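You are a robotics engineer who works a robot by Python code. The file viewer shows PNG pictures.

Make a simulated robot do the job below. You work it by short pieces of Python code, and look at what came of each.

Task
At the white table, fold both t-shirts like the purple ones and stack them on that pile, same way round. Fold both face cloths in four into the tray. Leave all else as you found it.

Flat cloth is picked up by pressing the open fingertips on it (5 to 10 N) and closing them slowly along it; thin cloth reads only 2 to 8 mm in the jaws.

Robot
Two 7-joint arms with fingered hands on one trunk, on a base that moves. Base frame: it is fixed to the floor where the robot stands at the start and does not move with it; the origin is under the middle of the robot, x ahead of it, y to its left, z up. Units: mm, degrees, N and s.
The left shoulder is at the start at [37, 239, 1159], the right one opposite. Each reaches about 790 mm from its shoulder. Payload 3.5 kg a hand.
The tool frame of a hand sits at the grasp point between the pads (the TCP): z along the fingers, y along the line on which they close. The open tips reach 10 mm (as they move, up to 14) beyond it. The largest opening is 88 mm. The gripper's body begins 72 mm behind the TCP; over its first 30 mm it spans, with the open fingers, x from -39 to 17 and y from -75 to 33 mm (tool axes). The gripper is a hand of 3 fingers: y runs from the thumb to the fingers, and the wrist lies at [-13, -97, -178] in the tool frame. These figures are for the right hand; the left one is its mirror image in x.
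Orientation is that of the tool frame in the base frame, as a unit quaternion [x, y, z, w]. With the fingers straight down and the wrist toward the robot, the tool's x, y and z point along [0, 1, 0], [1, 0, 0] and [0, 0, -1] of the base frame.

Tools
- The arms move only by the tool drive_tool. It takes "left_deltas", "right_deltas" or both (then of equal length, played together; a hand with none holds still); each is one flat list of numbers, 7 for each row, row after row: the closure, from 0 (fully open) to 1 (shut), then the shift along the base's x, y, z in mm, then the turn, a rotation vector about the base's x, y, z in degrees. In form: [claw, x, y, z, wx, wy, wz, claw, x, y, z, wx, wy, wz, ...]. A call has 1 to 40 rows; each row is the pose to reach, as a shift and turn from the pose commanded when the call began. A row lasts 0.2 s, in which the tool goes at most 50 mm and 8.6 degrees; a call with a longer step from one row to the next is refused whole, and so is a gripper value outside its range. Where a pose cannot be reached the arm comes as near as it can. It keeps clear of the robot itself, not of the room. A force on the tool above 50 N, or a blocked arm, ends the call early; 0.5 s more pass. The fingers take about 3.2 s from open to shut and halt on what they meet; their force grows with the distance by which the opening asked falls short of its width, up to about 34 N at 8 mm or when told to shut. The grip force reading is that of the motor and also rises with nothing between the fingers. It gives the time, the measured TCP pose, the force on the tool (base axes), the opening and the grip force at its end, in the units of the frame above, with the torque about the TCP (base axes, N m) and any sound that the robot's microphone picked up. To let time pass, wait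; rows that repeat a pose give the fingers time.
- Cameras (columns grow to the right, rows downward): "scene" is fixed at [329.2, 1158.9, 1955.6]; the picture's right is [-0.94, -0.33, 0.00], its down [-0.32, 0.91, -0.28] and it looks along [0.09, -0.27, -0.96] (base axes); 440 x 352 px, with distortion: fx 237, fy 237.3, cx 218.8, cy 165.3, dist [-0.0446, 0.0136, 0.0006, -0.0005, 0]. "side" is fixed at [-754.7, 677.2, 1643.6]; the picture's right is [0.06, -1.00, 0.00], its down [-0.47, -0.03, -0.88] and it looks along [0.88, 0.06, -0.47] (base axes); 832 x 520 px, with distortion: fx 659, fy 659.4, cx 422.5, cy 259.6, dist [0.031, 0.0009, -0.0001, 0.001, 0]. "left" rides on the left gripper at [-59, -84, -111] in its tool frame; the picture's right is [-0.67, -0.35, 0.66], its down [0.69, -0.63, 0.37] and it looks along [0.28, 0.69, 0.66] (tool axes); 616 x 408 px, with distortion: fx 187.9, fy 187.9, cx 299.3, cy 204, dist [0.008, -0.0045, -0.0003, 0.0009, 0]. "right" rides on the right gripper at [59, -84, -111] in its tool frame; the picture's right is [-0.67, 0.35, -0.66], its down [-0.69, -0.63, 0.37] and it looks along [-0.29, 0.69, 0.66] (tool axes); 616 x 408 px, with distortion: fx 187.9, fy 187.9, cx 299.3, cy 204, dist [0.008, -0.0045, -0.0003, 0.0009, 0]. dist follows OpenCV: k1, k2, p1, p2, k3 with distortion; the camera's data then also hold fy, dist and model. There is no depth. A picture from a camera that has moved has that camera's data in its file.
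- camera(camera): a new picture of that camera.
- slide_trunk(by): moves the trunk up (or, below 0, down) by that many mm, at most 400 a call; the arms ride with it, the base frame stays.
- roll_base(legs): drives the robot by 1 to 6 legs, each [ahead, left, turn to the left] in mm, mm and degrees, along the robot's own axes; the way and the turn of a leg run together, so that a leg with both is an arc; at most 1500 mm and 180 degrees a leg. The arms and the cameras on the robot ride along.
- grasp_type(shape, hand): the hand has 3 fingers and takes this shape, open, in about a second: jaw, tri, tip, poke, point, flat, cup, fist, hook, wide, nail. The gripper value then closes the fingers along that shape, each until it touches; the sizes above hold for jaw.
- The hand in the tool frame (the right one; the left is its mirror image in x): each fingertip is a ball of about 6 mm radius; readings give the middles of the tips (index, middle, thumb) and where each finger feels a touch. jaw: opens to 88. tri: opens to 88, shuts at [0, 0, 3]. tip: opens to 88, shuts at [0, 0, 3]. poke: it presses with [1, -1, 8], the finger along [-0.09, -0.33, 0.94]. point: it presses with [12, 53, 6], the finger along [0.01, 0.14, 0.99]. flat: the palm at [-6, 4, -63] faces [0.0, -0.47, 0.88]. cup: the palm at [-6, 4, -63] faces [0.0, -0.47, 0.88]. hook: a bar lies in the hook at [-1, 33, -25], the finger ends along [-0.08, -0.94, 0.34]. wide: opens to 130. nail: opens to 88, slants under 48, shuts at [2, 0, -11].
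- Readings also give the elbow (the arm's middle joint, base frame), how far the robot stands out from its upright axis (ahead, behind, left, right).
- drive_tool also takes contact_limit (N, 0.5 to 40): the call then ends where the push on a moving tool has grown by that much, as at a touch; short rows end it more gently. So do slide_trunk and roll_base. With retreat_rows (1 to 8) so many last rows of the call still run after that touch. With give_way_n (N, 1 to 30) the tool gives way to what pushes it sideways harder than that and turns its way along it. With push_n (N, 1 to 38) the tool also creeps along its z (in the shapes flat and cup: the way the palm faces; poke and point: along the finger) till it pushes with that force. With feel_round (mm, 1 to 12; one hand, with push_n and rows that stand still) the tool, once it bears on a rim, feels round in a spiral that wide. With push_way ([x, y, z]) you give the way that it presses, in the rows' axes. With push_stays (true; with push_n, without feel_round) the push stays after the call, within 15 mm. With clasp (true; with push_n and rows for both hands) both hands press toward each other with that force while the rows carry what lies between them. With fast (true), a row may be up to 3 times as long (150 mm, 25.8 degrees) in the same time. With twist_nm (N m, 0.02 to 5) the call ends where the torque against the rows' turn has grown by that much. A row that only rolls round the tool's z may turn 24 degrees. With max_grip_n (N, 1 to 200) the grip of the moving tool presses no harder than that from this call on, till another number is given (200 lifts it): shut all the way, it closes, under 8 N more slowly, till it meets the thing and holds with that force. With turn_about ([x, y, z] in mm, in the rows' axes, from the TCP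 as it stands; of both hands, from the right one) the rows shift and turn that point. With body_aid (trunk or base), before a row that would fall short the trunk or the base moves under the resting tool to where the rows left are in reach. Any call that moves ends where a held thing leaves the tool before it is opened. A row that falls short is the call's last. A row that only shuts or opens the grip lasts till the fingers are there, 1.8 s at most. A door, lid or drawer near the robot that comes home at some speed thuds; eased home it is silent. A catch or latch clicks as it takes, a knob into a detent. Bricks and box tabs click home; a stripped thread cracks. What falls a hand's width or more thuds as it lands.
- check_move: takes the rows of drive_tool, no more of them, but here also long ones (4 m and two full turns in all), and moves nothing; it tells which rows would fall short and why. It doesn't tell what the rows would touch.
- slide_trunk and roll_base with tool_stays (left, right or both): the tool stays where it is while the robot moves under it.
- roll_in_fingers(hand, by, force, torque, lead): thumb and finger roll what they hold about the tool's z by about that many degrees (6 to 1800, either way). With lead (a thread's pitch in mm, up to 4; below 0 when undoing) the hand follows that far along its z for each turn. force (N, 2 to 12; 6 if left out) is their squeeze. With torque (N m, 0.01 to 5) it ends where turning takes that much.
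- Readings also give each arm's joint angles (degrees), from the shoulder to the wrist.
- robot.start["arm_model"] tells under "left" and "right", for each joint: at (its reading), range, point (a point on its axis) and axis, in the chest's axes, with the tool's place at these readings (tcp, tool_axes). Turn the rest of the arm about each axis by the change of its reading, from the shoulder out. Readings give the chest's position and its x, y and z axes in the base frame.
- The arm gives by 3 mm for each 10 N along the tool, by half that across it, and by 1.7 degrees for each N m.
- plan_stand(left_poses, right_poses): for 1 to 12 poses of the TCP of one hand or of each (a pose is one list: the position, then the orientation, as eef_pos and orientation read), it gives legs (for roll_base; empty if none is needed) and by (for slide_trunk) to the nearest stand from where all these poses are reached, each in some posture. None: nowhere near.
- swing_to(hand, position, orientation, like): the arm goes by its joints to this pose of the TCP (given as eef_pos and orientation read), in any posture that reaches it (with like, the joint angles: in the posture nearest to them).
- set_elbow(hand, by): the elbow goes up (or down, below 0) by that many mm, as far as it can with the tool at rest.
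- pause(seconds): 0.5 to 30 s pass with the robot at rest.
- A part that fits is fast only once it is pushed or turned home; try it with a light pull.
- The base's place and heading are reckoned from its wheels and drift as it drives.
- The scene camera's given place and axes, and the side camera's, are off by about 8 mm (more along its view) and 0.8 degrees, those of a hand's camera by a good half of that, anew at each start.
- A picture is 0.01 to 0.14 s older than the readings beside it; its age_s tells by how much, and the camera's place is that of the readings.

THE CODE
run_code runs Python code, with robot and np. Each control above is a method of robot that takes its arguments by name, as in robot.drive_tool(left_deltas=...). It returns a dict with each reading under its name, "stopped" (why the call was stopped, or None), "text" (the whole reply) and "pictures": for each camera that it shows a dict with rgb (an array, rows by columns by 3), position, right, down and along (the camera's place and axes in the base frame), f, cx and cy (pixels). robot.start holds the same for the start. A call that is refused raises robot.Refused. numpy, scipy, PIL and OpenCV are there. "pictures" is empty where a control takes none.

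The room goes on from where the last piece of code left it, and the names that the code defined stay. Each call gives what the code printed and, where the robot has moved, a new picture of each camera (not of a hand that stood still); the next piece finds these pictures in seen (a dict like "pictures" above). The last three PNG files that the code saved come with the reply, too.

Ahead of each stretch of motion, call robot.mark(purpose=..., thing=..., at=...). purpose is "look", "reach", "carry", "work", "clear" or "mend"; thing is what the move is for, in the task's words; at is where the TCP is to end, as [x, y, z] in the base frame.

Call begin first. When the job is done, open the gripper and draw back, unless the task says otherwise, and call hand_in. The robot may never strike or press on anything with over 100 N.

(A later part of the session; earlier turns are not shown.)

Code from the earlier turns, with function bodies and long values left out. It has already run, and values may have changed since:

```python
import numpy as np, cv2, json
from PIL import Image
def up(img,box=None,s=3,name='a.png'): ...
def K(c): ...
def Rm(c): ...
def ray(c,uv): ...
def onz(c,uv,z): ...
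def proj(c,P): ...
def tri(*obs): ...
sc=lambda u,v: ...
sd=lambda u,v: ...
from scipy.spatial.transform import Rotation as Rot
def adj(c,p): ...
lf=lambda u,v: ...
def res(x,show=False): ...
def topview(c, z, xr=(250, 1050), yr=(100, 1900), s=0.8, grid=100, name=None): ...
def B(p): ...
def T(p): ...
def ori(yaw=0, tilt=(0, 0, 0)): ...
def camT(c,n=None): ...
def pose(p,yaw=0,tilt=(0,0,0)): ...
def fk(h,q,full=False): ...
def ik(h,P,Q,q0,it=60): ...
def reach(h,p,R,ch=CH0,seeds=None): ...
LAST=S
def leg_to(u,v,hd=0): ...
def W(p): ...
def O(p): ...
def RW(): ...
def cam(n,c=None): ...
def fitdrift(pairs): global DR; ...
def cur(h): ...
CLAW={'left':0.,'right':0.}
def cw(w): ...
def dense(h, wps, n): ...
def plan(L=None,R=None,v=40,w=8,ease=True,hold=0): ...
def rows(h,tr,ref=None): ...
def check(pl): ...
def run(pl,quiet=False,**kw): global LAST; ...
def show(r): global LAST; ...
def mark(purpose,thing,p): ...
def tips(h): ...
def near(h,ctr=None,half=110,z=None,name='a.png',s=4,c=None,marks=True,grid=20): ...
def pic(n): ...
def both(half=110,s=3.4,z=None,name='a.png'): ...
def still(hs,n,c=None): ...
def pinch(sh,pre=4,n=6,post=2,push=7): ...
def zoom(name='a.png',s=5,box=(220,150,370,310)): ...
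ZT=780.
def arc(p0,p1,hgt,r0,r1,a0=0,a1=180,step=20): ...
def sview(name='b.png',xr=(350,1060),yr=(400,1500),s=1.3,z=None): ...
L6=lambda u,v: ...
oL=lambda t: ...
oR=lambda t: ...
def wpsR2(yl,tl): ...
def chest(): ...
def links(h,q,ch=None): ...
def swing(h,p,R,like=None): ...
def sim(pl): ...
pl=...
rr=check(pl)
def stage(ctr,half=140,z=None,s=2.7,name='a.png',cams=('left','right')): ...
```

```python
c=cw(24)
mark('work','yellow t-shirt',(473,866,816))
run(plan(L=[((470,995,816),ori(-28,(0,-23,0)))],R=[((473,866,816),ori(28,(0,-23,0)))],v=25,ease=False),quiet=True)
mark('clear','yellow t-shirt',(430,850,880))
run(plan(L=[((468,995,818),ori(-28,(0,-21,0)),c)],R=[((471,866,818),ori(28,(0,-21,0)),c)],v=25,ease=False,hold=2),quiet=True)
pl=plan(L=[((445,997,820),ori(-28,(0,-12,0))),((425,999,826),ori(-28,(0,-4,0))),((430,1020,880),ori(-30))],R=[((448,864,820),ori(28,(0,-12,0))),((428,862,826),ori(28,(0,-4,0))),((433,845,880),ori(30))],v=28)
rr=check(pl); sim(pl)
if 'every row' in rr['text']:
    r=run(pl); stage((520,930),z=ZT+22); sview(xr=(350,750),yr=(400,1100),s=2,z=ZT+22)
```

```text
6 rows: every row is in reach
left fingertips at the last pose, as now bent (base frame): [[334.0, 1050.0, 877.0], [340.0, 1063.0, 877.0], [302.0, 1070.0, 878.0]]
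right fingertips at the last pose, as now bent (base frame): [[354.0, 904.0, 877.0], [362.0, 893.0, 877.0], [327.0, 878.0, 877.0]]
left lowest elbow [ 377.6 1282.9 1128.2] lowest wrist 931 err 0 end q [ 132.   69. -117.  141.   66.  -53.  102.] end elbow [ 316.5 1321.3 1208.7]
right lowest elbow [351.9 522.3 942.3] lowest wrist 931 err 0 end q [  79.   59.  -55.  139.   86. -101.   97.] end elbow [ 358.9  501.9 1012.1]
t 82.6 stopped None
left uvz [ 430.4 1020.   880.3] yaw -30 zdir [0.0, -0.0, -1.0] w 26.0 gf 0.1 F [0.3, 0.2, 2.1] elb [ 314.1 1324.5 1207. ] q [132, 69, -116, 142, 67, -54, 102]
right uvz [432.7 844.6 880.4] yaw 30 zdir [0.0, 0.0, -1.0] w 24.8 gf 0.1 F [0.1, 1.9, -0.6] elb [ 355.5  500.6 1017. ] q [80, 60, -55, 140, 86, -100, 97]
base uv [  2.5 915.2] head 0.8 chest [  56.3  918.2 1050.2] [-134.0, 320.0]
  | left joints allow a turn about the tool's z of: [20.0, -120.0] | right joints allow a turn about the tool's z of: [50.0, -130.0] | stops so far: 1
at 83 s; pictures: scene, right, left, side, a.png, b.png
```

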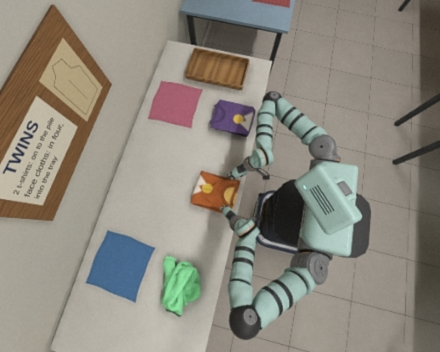

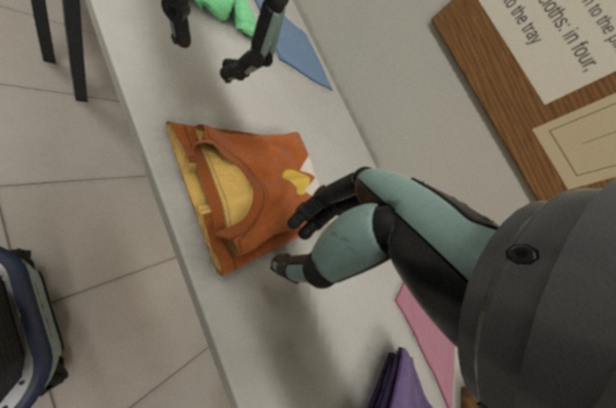

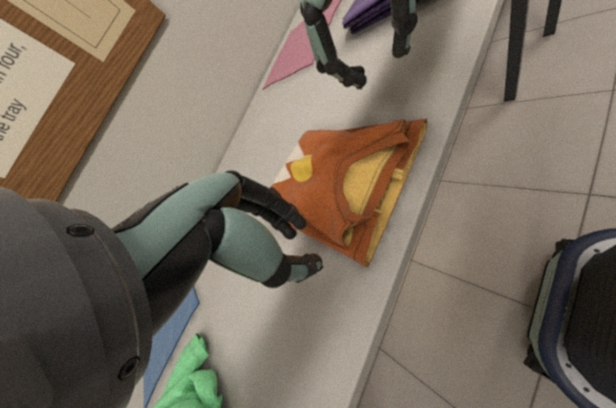

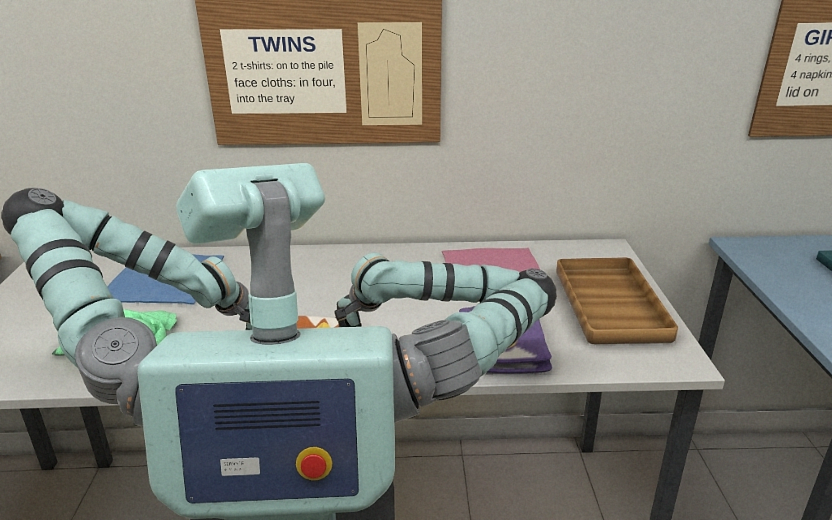

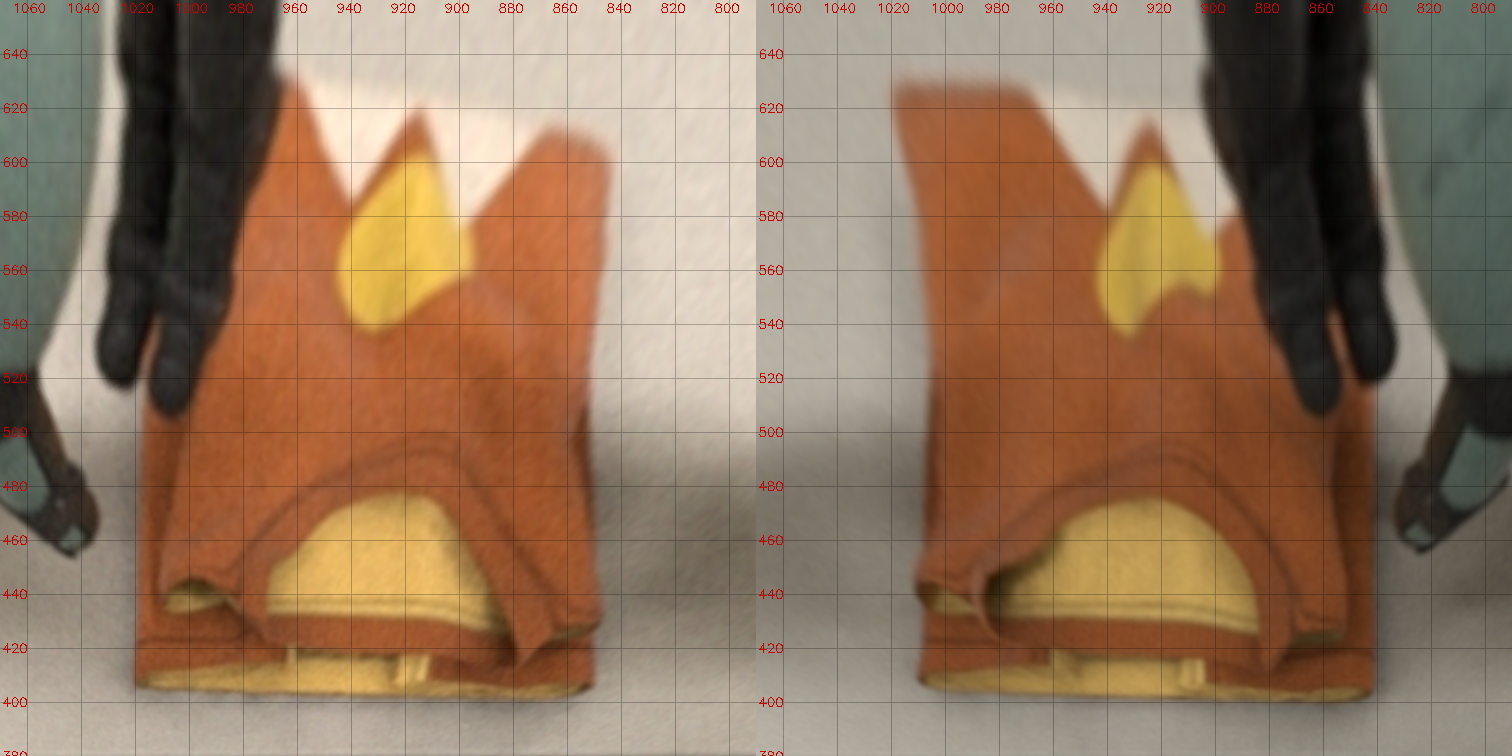

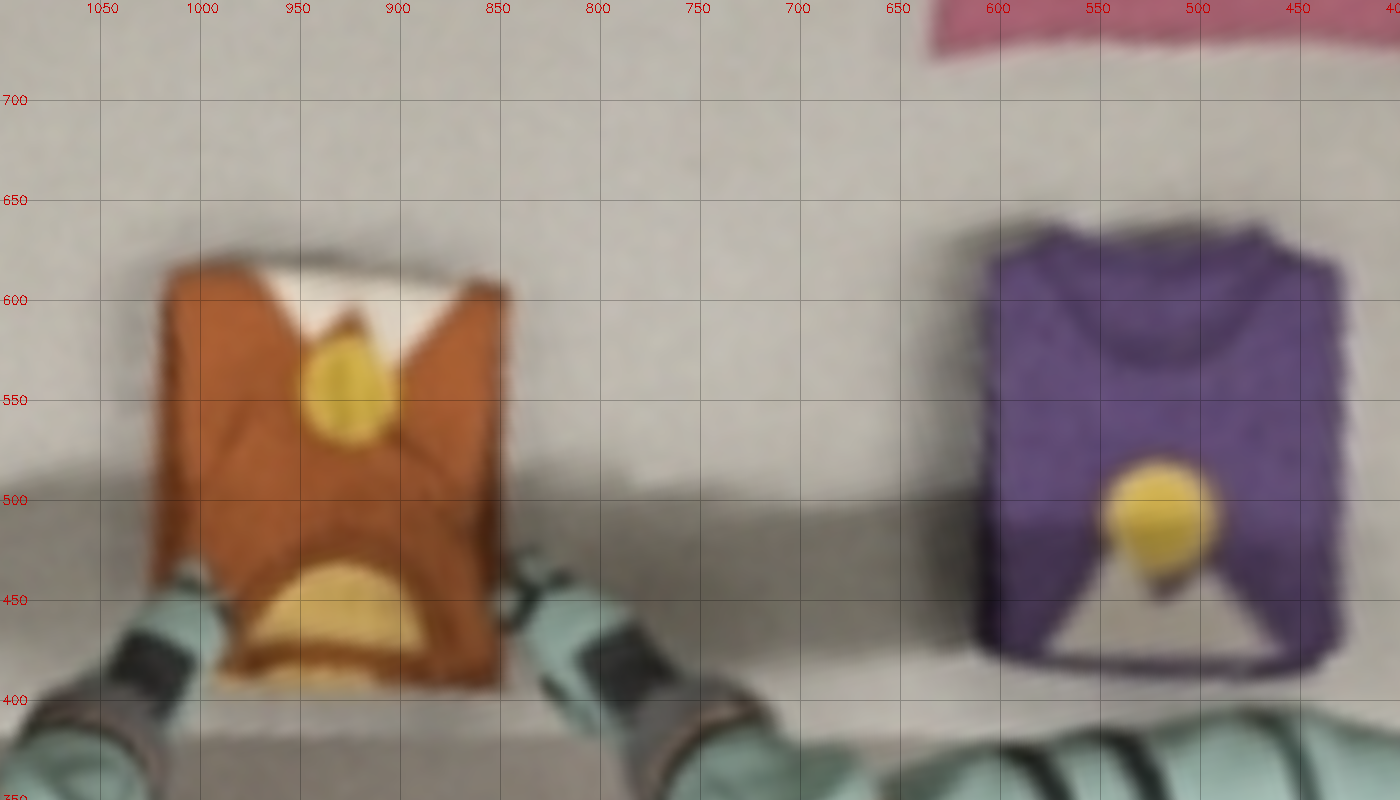

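```python
def spinw(p0,p1,y0,y1,n=6):
    return [(np.array(p0)+(np.array(p1,float)-p0)*i/n,ori(y0+(y1-y0)*i/n)) for i in range(1,n+1)]
for y0 in(-45,-30,-15):
  for p1 in((545,900,782),(545,820,782)):
    p0=(512,934,782)
    Rw=[((500,920,870),ori(y0)),(p0,ori(y0))]+spinw(p0,p1,y0,y0+181)
    Lw=[((480,1250,920),ori(-30))]*len(Rw)
    pl=plan(L=Lw,R=Rw,v=40); print(y0,p1); check(pl); sim({'right':pl['right']})
```

```text
-45 (545, 900, 782)
36 rows: every row is in reach
left fingertips at the last pose, as now bent (base frame): [[357.0, 1284.0, 917.0], [363.0, 1297.0, 917.0], [325.0, 1304.0, 918.0]]
right fingertips at the last pose, as now bent (base frame): [[431.0, 964.0, 778.0], [439.0, 975.0, 778.0], [462.0, 946.0, 778.0]]
right lowest elbow [ 365.6  509.5 1017.1] lowest wrist 916 err 0 end q [ 123.   20. -144.   60.   -9.   80.   30.] end elbow [ 412.1  734.9 1123. ]
-45 (545, 820, 782)
36 rows: every row is in reach
left fingertips at the last pose, as now bent (base frame): [[357.0, 1284.0, 917.0], [363.0, 1297.0, 917.0], [325.0, 1304.0, 918.0]]
right fingertips at the last pose, as now bent (base frame): [[440.0, 884.0, 778.0], [448.0, 895.0, 778.0], [471.0, 866.0, 778.0]]
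right lowest elbow [ 365.6  509.5 1017.1] lowest wrist 916 err 0 end q [ 122.   31. -143.   68.  -16.   79.   26.] end elbow [ 413.3  675.5 1136. ]
-30 (545, 900, 782)
35 rows: every row is in reach
left fingertips at the last pose, as now bent (base frame): [[357.0, 1284.0, 917.0], [363.0, 1297.0, 917.0], [325.0, 1304.0, 918.0]]
right fingertips at the last pose, as now bent (base frame): [[429.0, 959.0, 778.0], [435.0, 972.0, 778.0], [465.0, 950.0, 778.0]]
right lowest elbow [ 414.9  638.2 1003.1] lowest wrist 916 err 0 end q [  94.   25.  -75.   51.  157. -113.  -70.] end elbow [ 418.4  681.2 1004.3]
-30 (545, 820, 782)
35 rows: every row is in reach
left fingertips at the last pose, as now bent (base frame): [[357.0, 1284.0, 917.0], [363.0, 1297.0, 917.0], [325.0, 1304.0, 918.0]]
right fingertips at the last pose, as now bent (base frame): [[438.0, 880.0, 778.0], [444.0, 893.0, 778.0], [474.0, 870.0, 778.0]]
right lowest elbow [ 406.5  594.4 1012.9] lowest wrist 916 err 0 end q [  92.   38.  -78.   61.  159. -112.  -74.] end elbow [ 411.5  612.6 1013.4]
-15 (545, 900, 782)
33 rows: every row is in reach
left fingertips at the last pose, as now bent (base frame): [[357.0, 1284.0, 917.0], [363.0, 1297.0, 917.0], [325.0, 1304.0, 918.0]]
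right fingertips at the last pose, as now bent (base frame): [[429.0, 954.0, 778.0], [431.0, 968.0, 778.0], [466.0, 954.0, 778.0]]
right lowest elbow [401.9 600.5 980.6] lowest wrist 916 err 0 end q [  94.   18.  -70.   42.  159. -130.  -74.] end elbow [415.2 716.1 997.1]
-15 (545, 820, 782)
33 rows: every row is in reach
left fingertips at the last pose, as now bent (base frame): [[357.0, 1284.0, 917.0], [363.0, 1297.0, 917.0], [325.0, 1304.0, 918.0]]
right fingertips at the last pose, as now bent (base frame): [[438.0, 875.0, 778.0], [440.0, 889.0, 778.0], [475.0, 875.0, 778.0]]
right lowest elbow [403.  603.5 981.6] lowest wrist 916 err 0 end q [  91.   33.  -72.   56.  161. -129.  -75.] end elbow [ 414.4  638.3 1000.4]
at 83 s; pictures: scene, side
```

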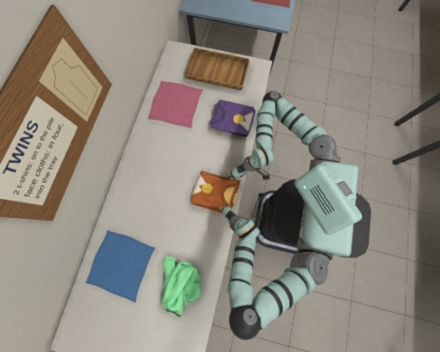

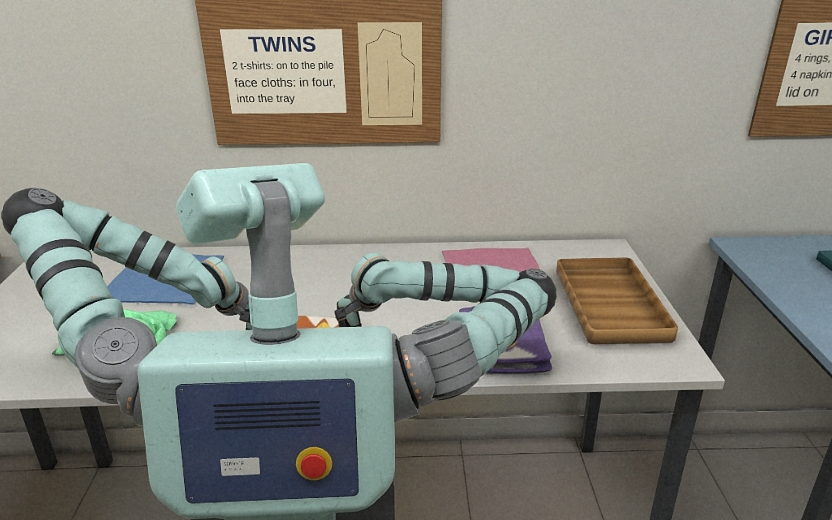

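```python
mark('reach','yellow t-shirt',(517,934,790))
run(plan(L=[((470,1140,920),ori(-35),cw(34)),((500,1230,930),ori(-35),cw(34))],R=[((475,885,885),ori(0),0.),((515,932,860),ori(-30),0.)],v=40),quiet=True)
r=robot.grasp_type(shape='wide',hand='right'); LAST=r; CLAW['right']=0.; print(r['right_fingertips'])
run(plan(R=[((517,934,797),None)],v=25),quiet=True); F0=np.array(LAST['right_contact_force']); print(F0)
r=run(plan(R=[((517,934,778),None)],v=2.5,ease=False),contact_limit=5); print(tips('right'))
up(pic('right')['rgb'],(100,60,460,360),3.5,'a.png');
```

```text
[[5.3, 70.2, -8.9], [-9.9, 70.1, -10.0], [0.0, -70.9, -12.3]]
[0.9 1.5 0.5]
t 89.6 stopped stopped in row 8 (right hand): the force on the tool changed by as much as was asked; the commanded pose now lies on the row's line, as far along as the tool got
left uvz [ 499.9 1230.8  929.3] yaw -35 zdir [0.0, 0.0, -1.0] w 34.2 gf 0.1 F [0.5, -0.2, 2.2] elb [ 175.1 1429.9 1160. ] q [135, 104, -121, 119, 117, -48, 12]
right uvz [517.6 934.7 782.8] yaw -30 zdir [0.0, -0.0, -1.0] w 129.9 gf 0.2 F [0.5, 2.1, 4.4] elb [ 420.4  691.5 1030. ] q [100, 25, -86, 98, 97, -123, 169]
base uv [  2.5 915.2] head 0.8 chest [  56.5  919.7 1048.9] [-134.0, 320.0]
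  | right joints allow a turn about the tool's z of: [0.0, -220.0] | stops so far: 1 | stopped in row 8 (right hand): the force on the tool changed by as much as was asked; the commanded pose now lies on the row's line, as far along as the tool got
[[582.1 902.7 796.4]
 [574.7 891.6 794.1]
 [456.5 970.5 797.1]]
at 90 s; pictures: scene, right, left, side, a.png
```

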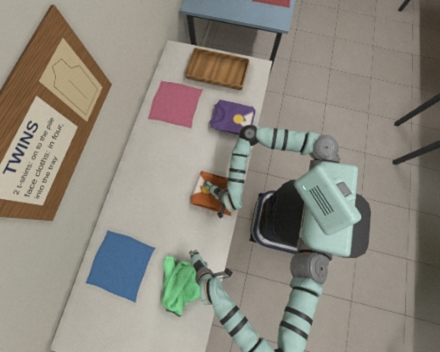

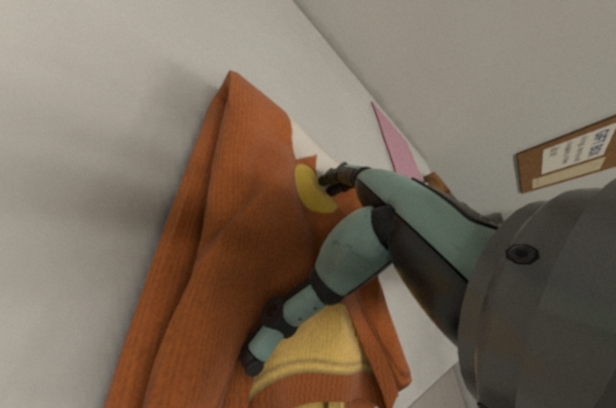

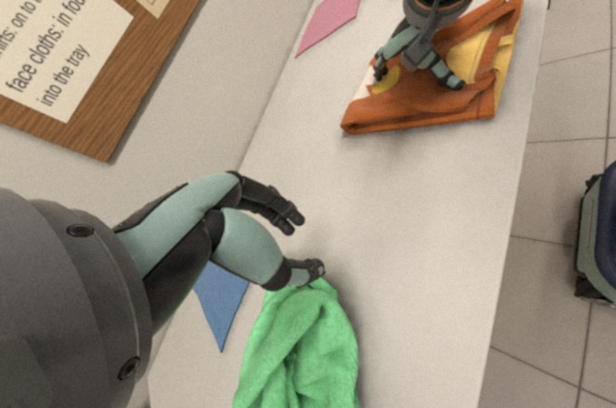

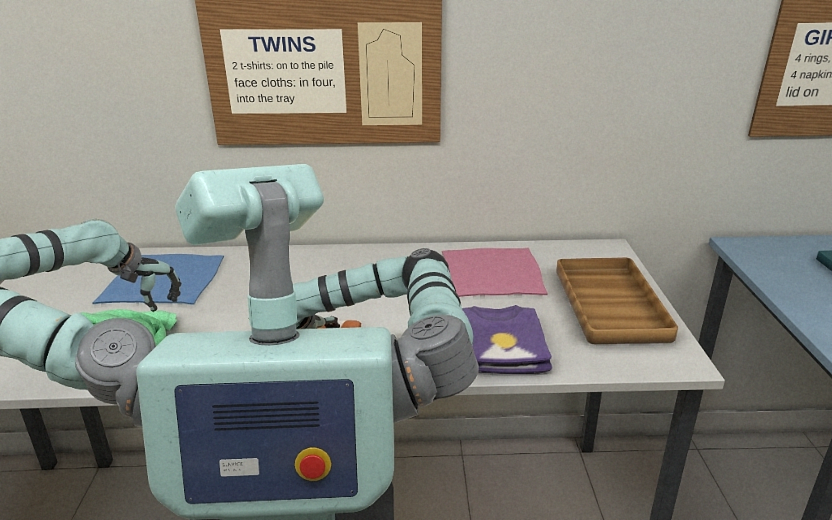

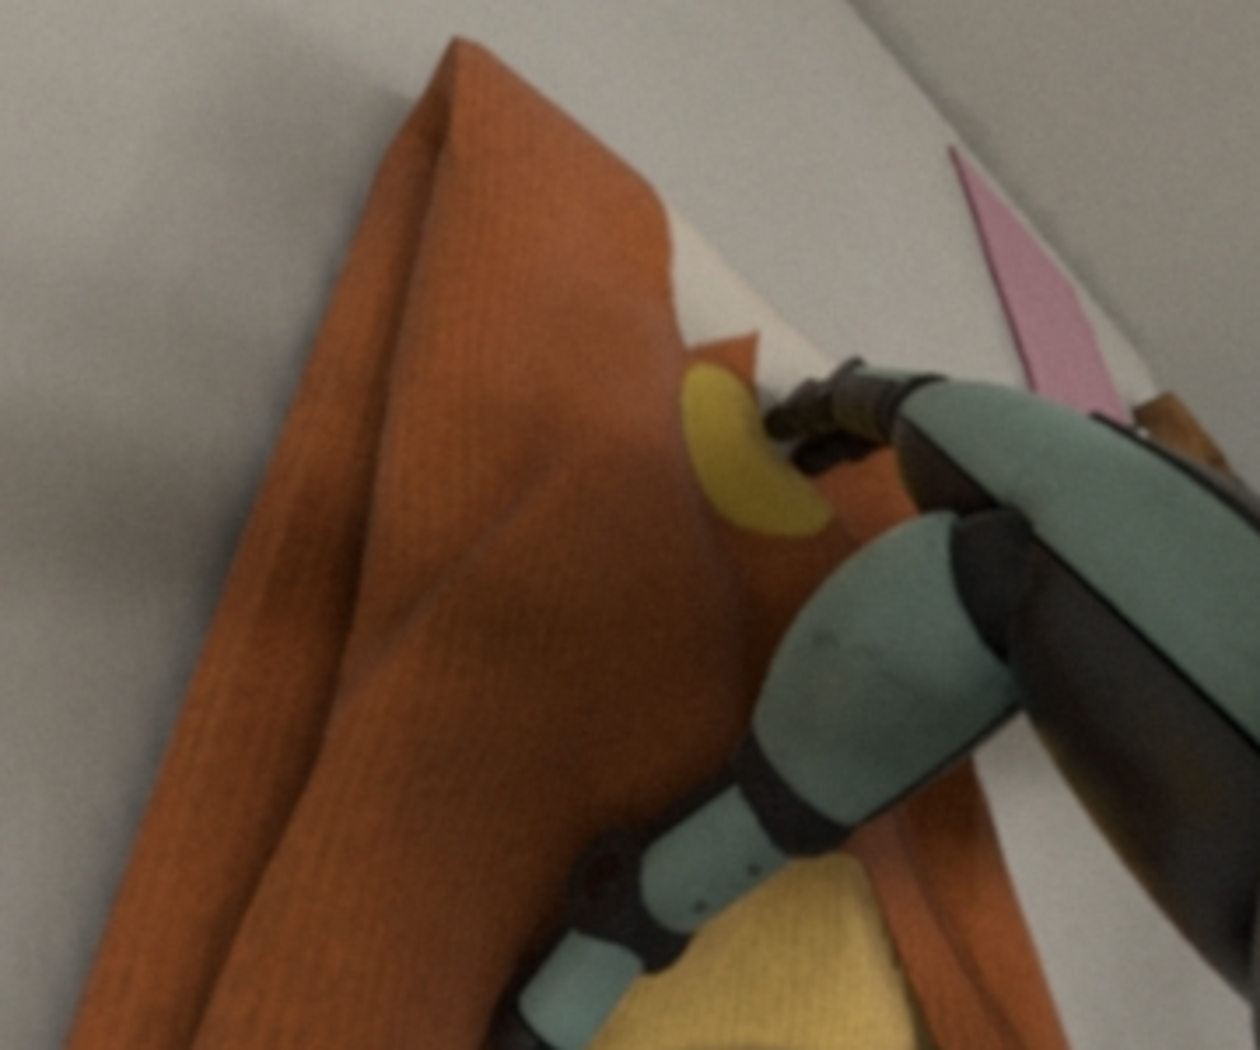

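```python
before=pic('right')['rgb']
mark('work','yellow t-shirt',(535,915,783))
p0=cur('right')[0]
r=run(plan(R=spinw(p0,(537,918,p0[2]),-30,15,3),v=30,w=6))
now=pic('right')['rgb']
Image.fromarray(np.hstack([np.array(up(x,(60,40,440,408),2,'tmp.jpg')) for x in(before,now)])).save('a.png')
```

```text
t 91.8 stopped None
left uvz [ 499.8 1230.7  929.4] yaw -35 zdir [-0.0, 0.0, -1.0] w 34.2 gf 0.1 F [0.5, -0.2, 2.1] elb [ 174.1 1430.  1159. ] q [135, 104, -121, 119, 117, -48, 12]
right uvz [536.5 917.7 782.9] yaw 15 zdir [0.01, -0.0, -1.0] w 129.5 gf 0.1 F [0.3, 1.1, 1.0] elb [ 403.7  597.8 1000. ] q [88, 40, -77, 109, 67, -89, 106]
base uv [  2.5 915.2] head 0.8 chest [  56.6  919.1 1048.9] [-134.0, 320.0]
  | right joints allow a turn about the tool's z of: [50.0, -180.0] | stops so far: 1
at 92 s; pictures: scene, right, side, a.png
```

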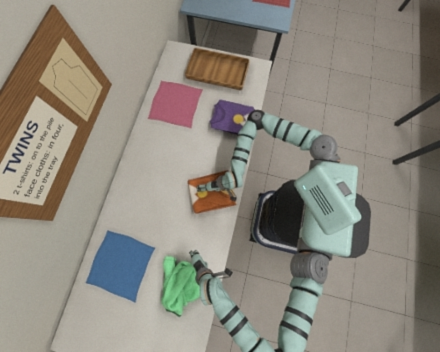

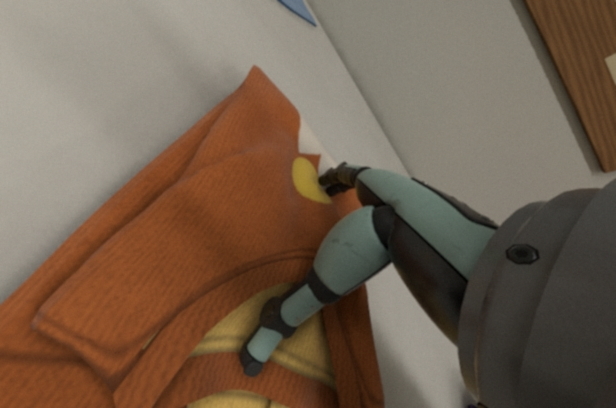

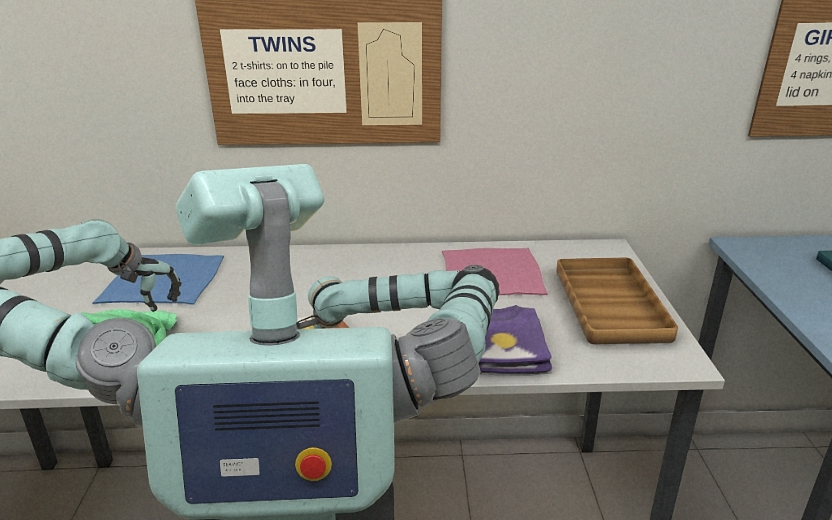

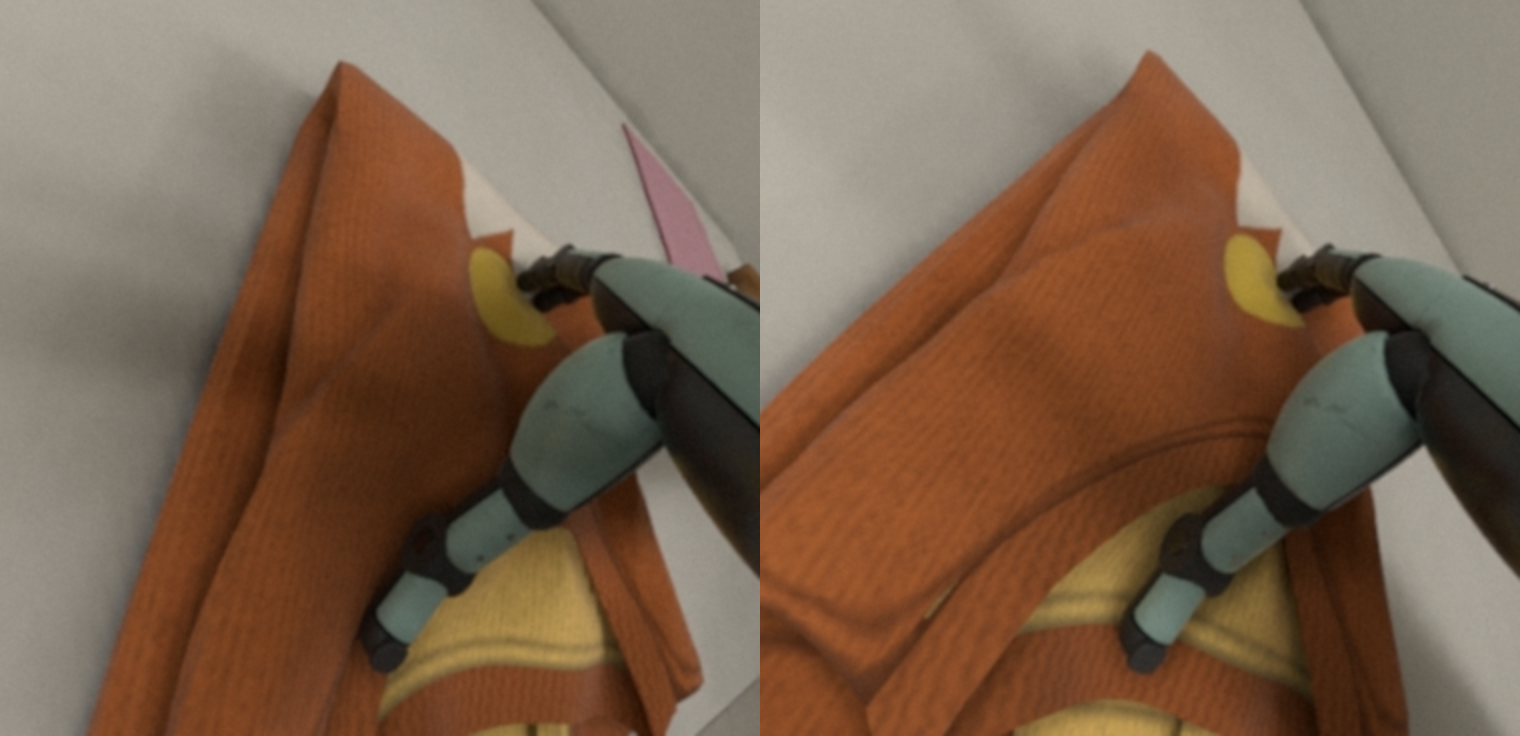

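```python
stage((530,920),half=170,z=ZT+15,s=2.2); sview(xr=(350,750),yr=(700,1150),s=2.5,z=ZT+15); print(tips('right'))
up(pic('left')['rgb'],(320,0,560,160),5,'c.png');
```

```text
[[604.7 940.8 796.8]
 [607.9 927.4 794.1]
 [467.8 900.2 795.6]]
at 92 s; pictures: a.png, b.png, c.png
```

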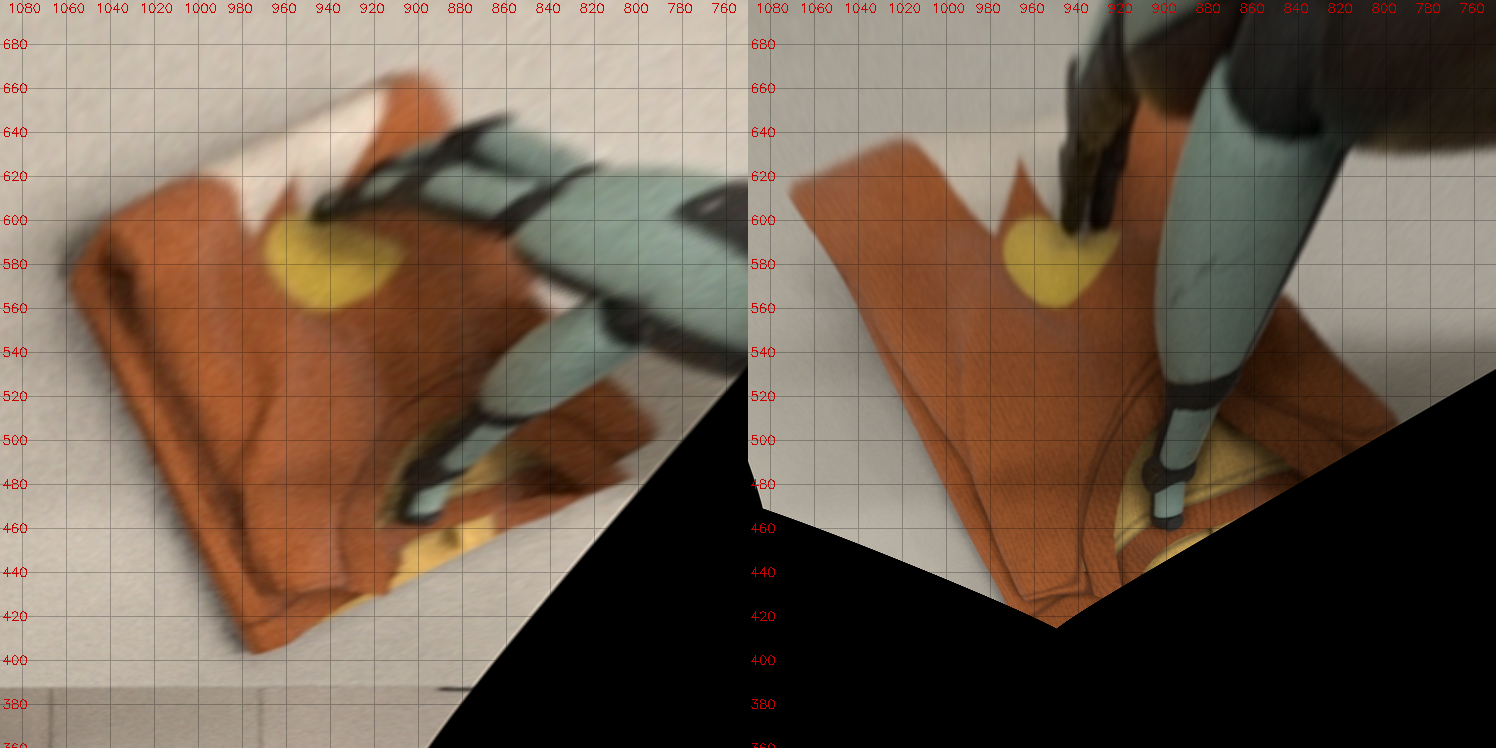

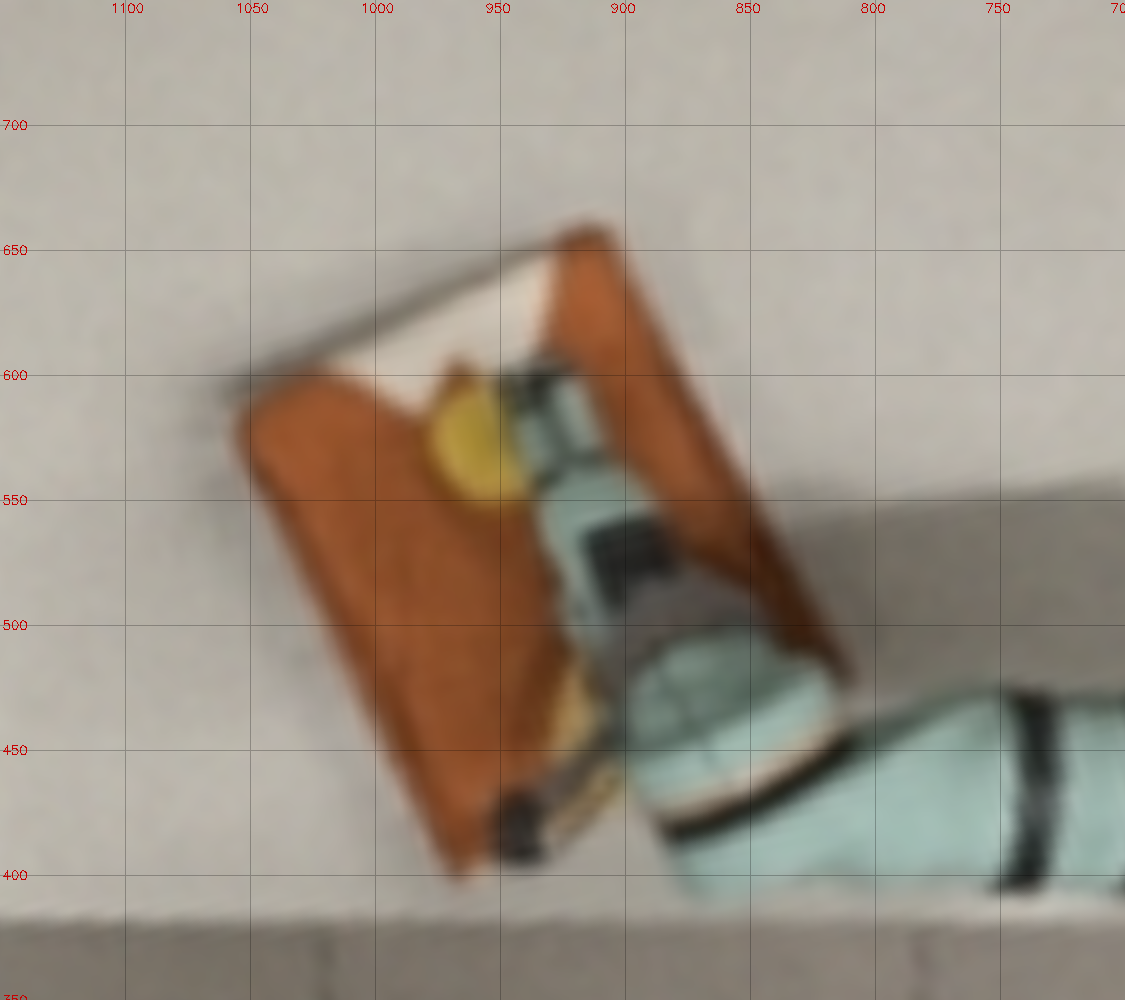

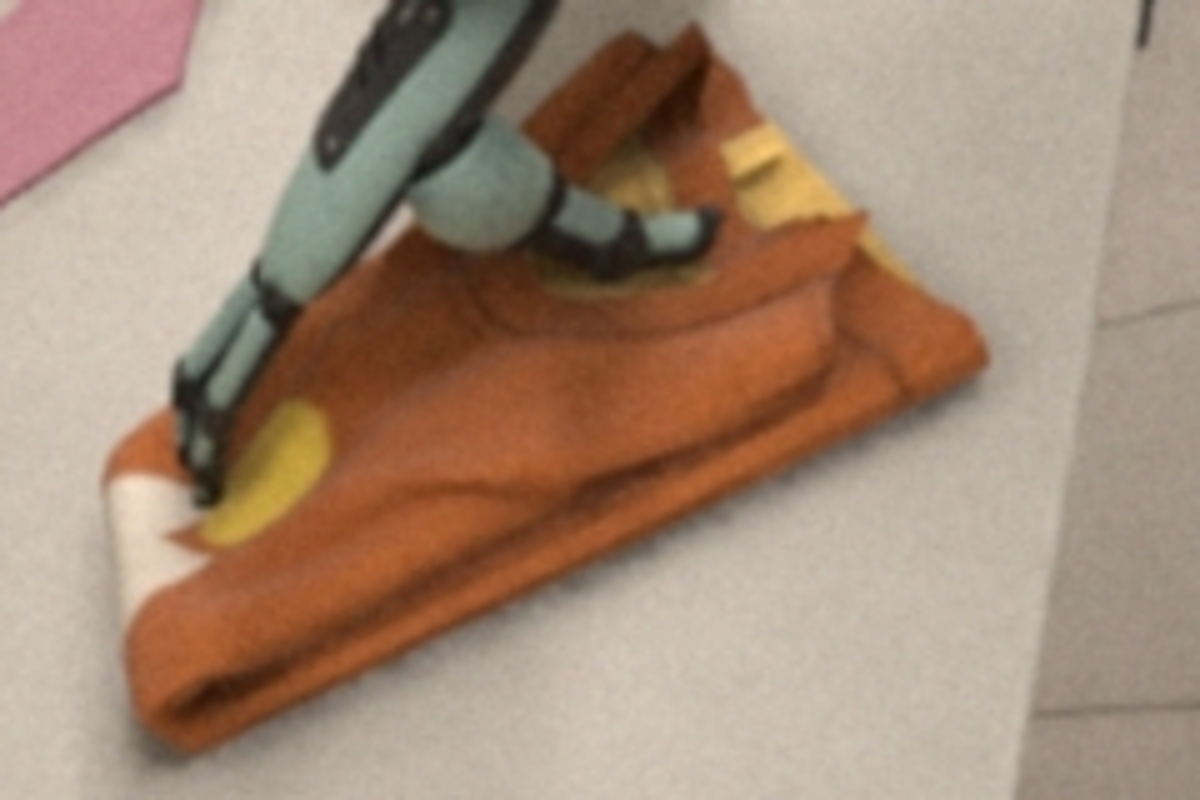

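```python
TL=Rot.from_euler('x',-2.5,degrees=True)
p0=cur('right')[0]; z1=p0[2]-2.5
def spin2(p0,p1,y0,y1,n): return [(p,R*TL) for p,R in spinw(p0,p1,y0,y1,n)]
q0=np.array([p0[0],p0[1],z1])
pl=plan(R=[(q0,ori(15)*TL)]+spin2(q0,(545,860,z1),15,167,8),v=30,w=6); check(pl); sim(pl)
mark('work','yellow t-shirt',(545,860,z1))
r=run(plan(R=[(q0,ori(15)*TL)],v=2,ease=False,hold=1)); print(tips('right'))
before=pic('right')['rgb']
r=run(plan(R=spin2(q0,(545,900,z1),15,60,3),v=30,w=6))
now=pic('right')['rgb']
Image.fromarray(np.hstack([np.array(up(x,(0,40,440,408),1.7,'tmp.jpg')) for x in(before,now)])).save('a.png')
```

```text
27 rows: every row is in reach
right fingertips at the last pose, as now bent (base frame): [[382.0, 919.0, 795.0], [383.0, 933.0, 793.0], [523.0, 908.0, 790.0]]
right lowest elbow [416.  684.8 989.2] lowest wrist 911 err 0 end q [  91.   24.  -68.   46.  162. -136.  -72.] end elbow [416.  684.8 989.2]
t 92.7 stopped None
left uvz [ 499.9 1230.8  929.3] yaw -35 zdir [-0.0, 0.0, -1.0] w 34.2 gf 0.0 F [0.4, -0.2, 2.1] elb [ 174.1 1430.  1159. ] q [135, 104, -121, 119, 117, -48, 12]
right uvz [536.9 917.7 780.5] yaw 15 zdir [0.04, 0.01, -1.0] w 130.1 gf 0.1 F [0.6, 1.1, 2.8] elb [401.3 594.  996. ] q [87, 41, -78, 110, 64, -88, 107]
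base uv [  2.5 915.2] head 0.8 chest [  56.6  919.3 1048.9] [-134.0, 320.0]
  | right joints allow a turn about the tool's z of: [50.0, -300.0] | stops so far: 1
[[602.6 940.  796.4]
 [608.2 928.  795.5]
 [468.  899.4 790.9]]
t 94.8 stopped None
left uvz [ 499.8 1230.6  929.5] yaw -35 zdir [0.0, 0.0, -1.0] w 34.2 gf 0.1 F [0.5, -0.2, 2.1] elb [ 174.1 1430.  1159. ] q [135, 104, -121, 119, 117, -48, 12]
right uvz [545.3 900.2 780.4] yaw 59 zdir [0.02, 0.04, -1.0] w 129.9 gf 0.0 F [1.2, 1.6, 3.6] elb [ 384.7  545.6 1013. ] q [87, 51, -78, 103, 82, -48, 31]
base uv [  2.5 915.2] head 0.8 chest [  56.6  919.  1048.9] [-134.0, 320.0]
  | right joints allow a turn about the tool's z of: [100.0, -250.0] | stops so far: 1
at 95 s; pictures: scene, right, side, a.png
```

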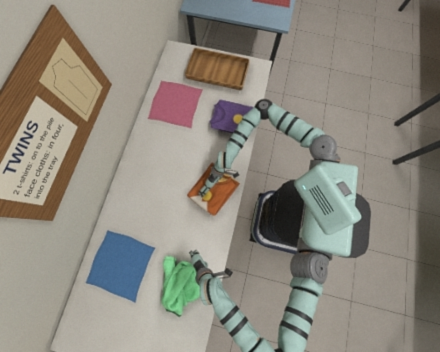

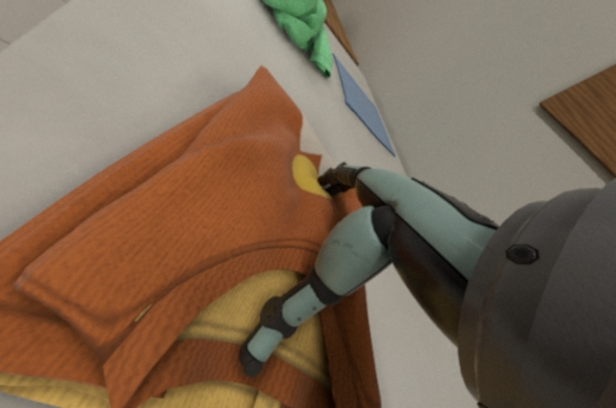

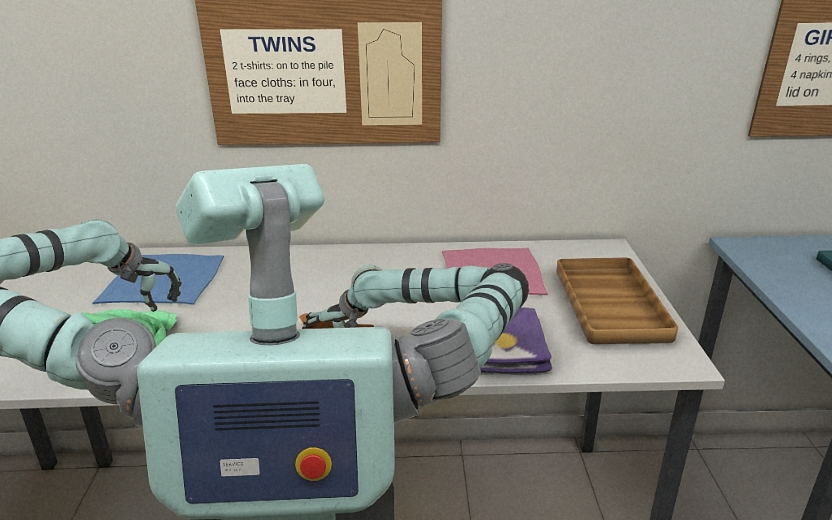

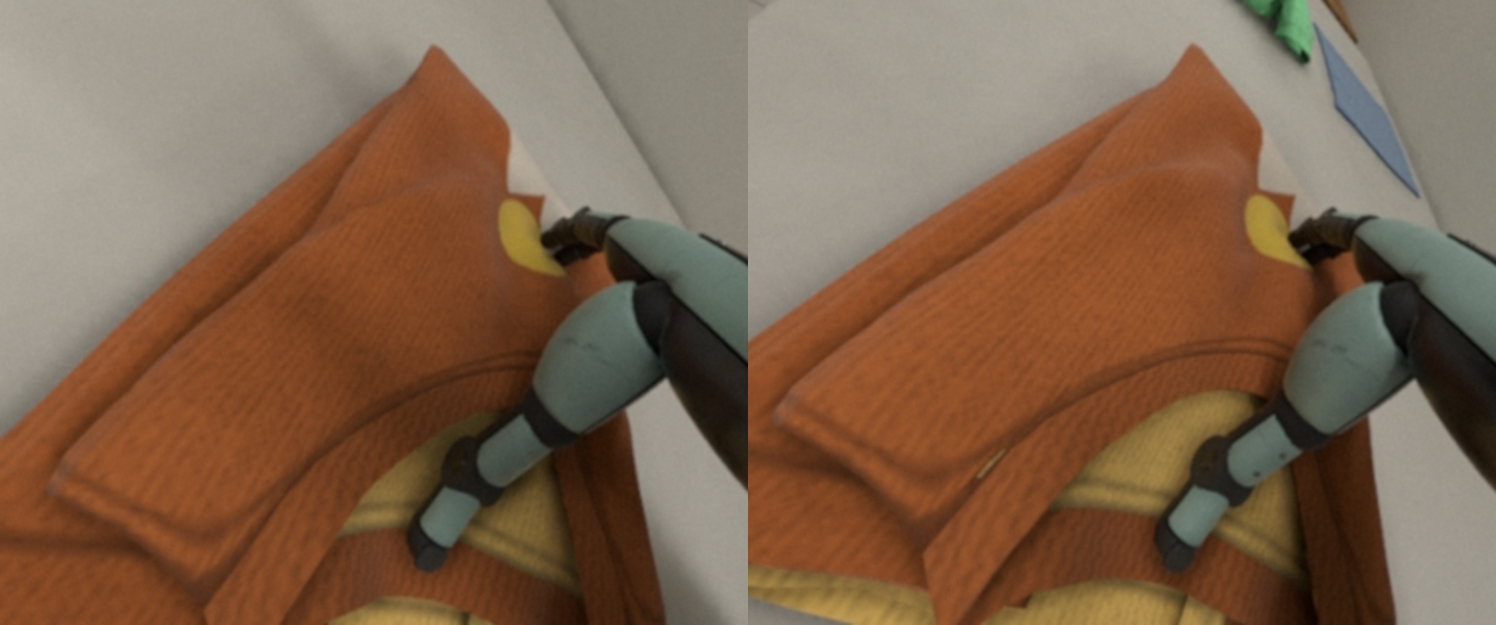

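```python
TL=Rot.from_euler('x',-3.5,degrees=True); z1=cur('right')[0][2]-1.8
q0=np.array([545,900,z1])
pl=plan(R=[(q0,ori(60)*TL)]+spin2(q0,(545,860,z1),60,170,6),v=30,w=6); rr=check(pl); sim(pl)
before=now
if 'every row' in rr['text']:
    r=run(pl)
    now=pic('right')['rgb']
    Image.fromarray(np.hstack([np.array(up(x,(0,40,440,408),1.7,'tmp.jpg')) for x in(before,now)])).save('a.png')
    sview(xr=(350,750),yr=(400,1100),s=2,z=ZT+18)
```

```text
20 rows: every row is in reach
right fingertips at the last pose, as now bent (base frame): [[381.0, 914.0, 793.0], [382.0, 928.0, 792.0], [523.0, 912.0, 788.0]]
right lowest elbow [412.8 698.  977. ] lowest wrist 908 err 0 end q [  89.   20.  -59.   42.  162. -148.  -66.] end elbow [412.8 698.  977. ]
t 99.4 stopped None
left uvz [ 499.6 1230.8  929.5] yaw -35 zdir [0.0, 0.0, -1.0] w 34.2 gf 0.1 F [0.4, -0.6, 1.3] elb [ 174.1 1430.  1159. ] q [135, 104, -121, 119, 117, -49, 13]
right uvz [545.1 860.4 779.7] yaw 170 zdir [-0.05, 0.01, -1.0] w 130.1 gf 0.0 F [1.3, 2.0, 4.6] elb [415.  688.1 992. ] q [92, 24, -69, 46, 164, -139, -73]
base uv [  2.5 915.2] head 0.8 chest [  56.7  919.6 1048.4] [-134.0, 320.0]
  | right joints allow a turn about the tool's z of: [210.0, 0.0] | stops so far: 1
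at 99 s; pictures: scene, right, side, a.png, b.png
```

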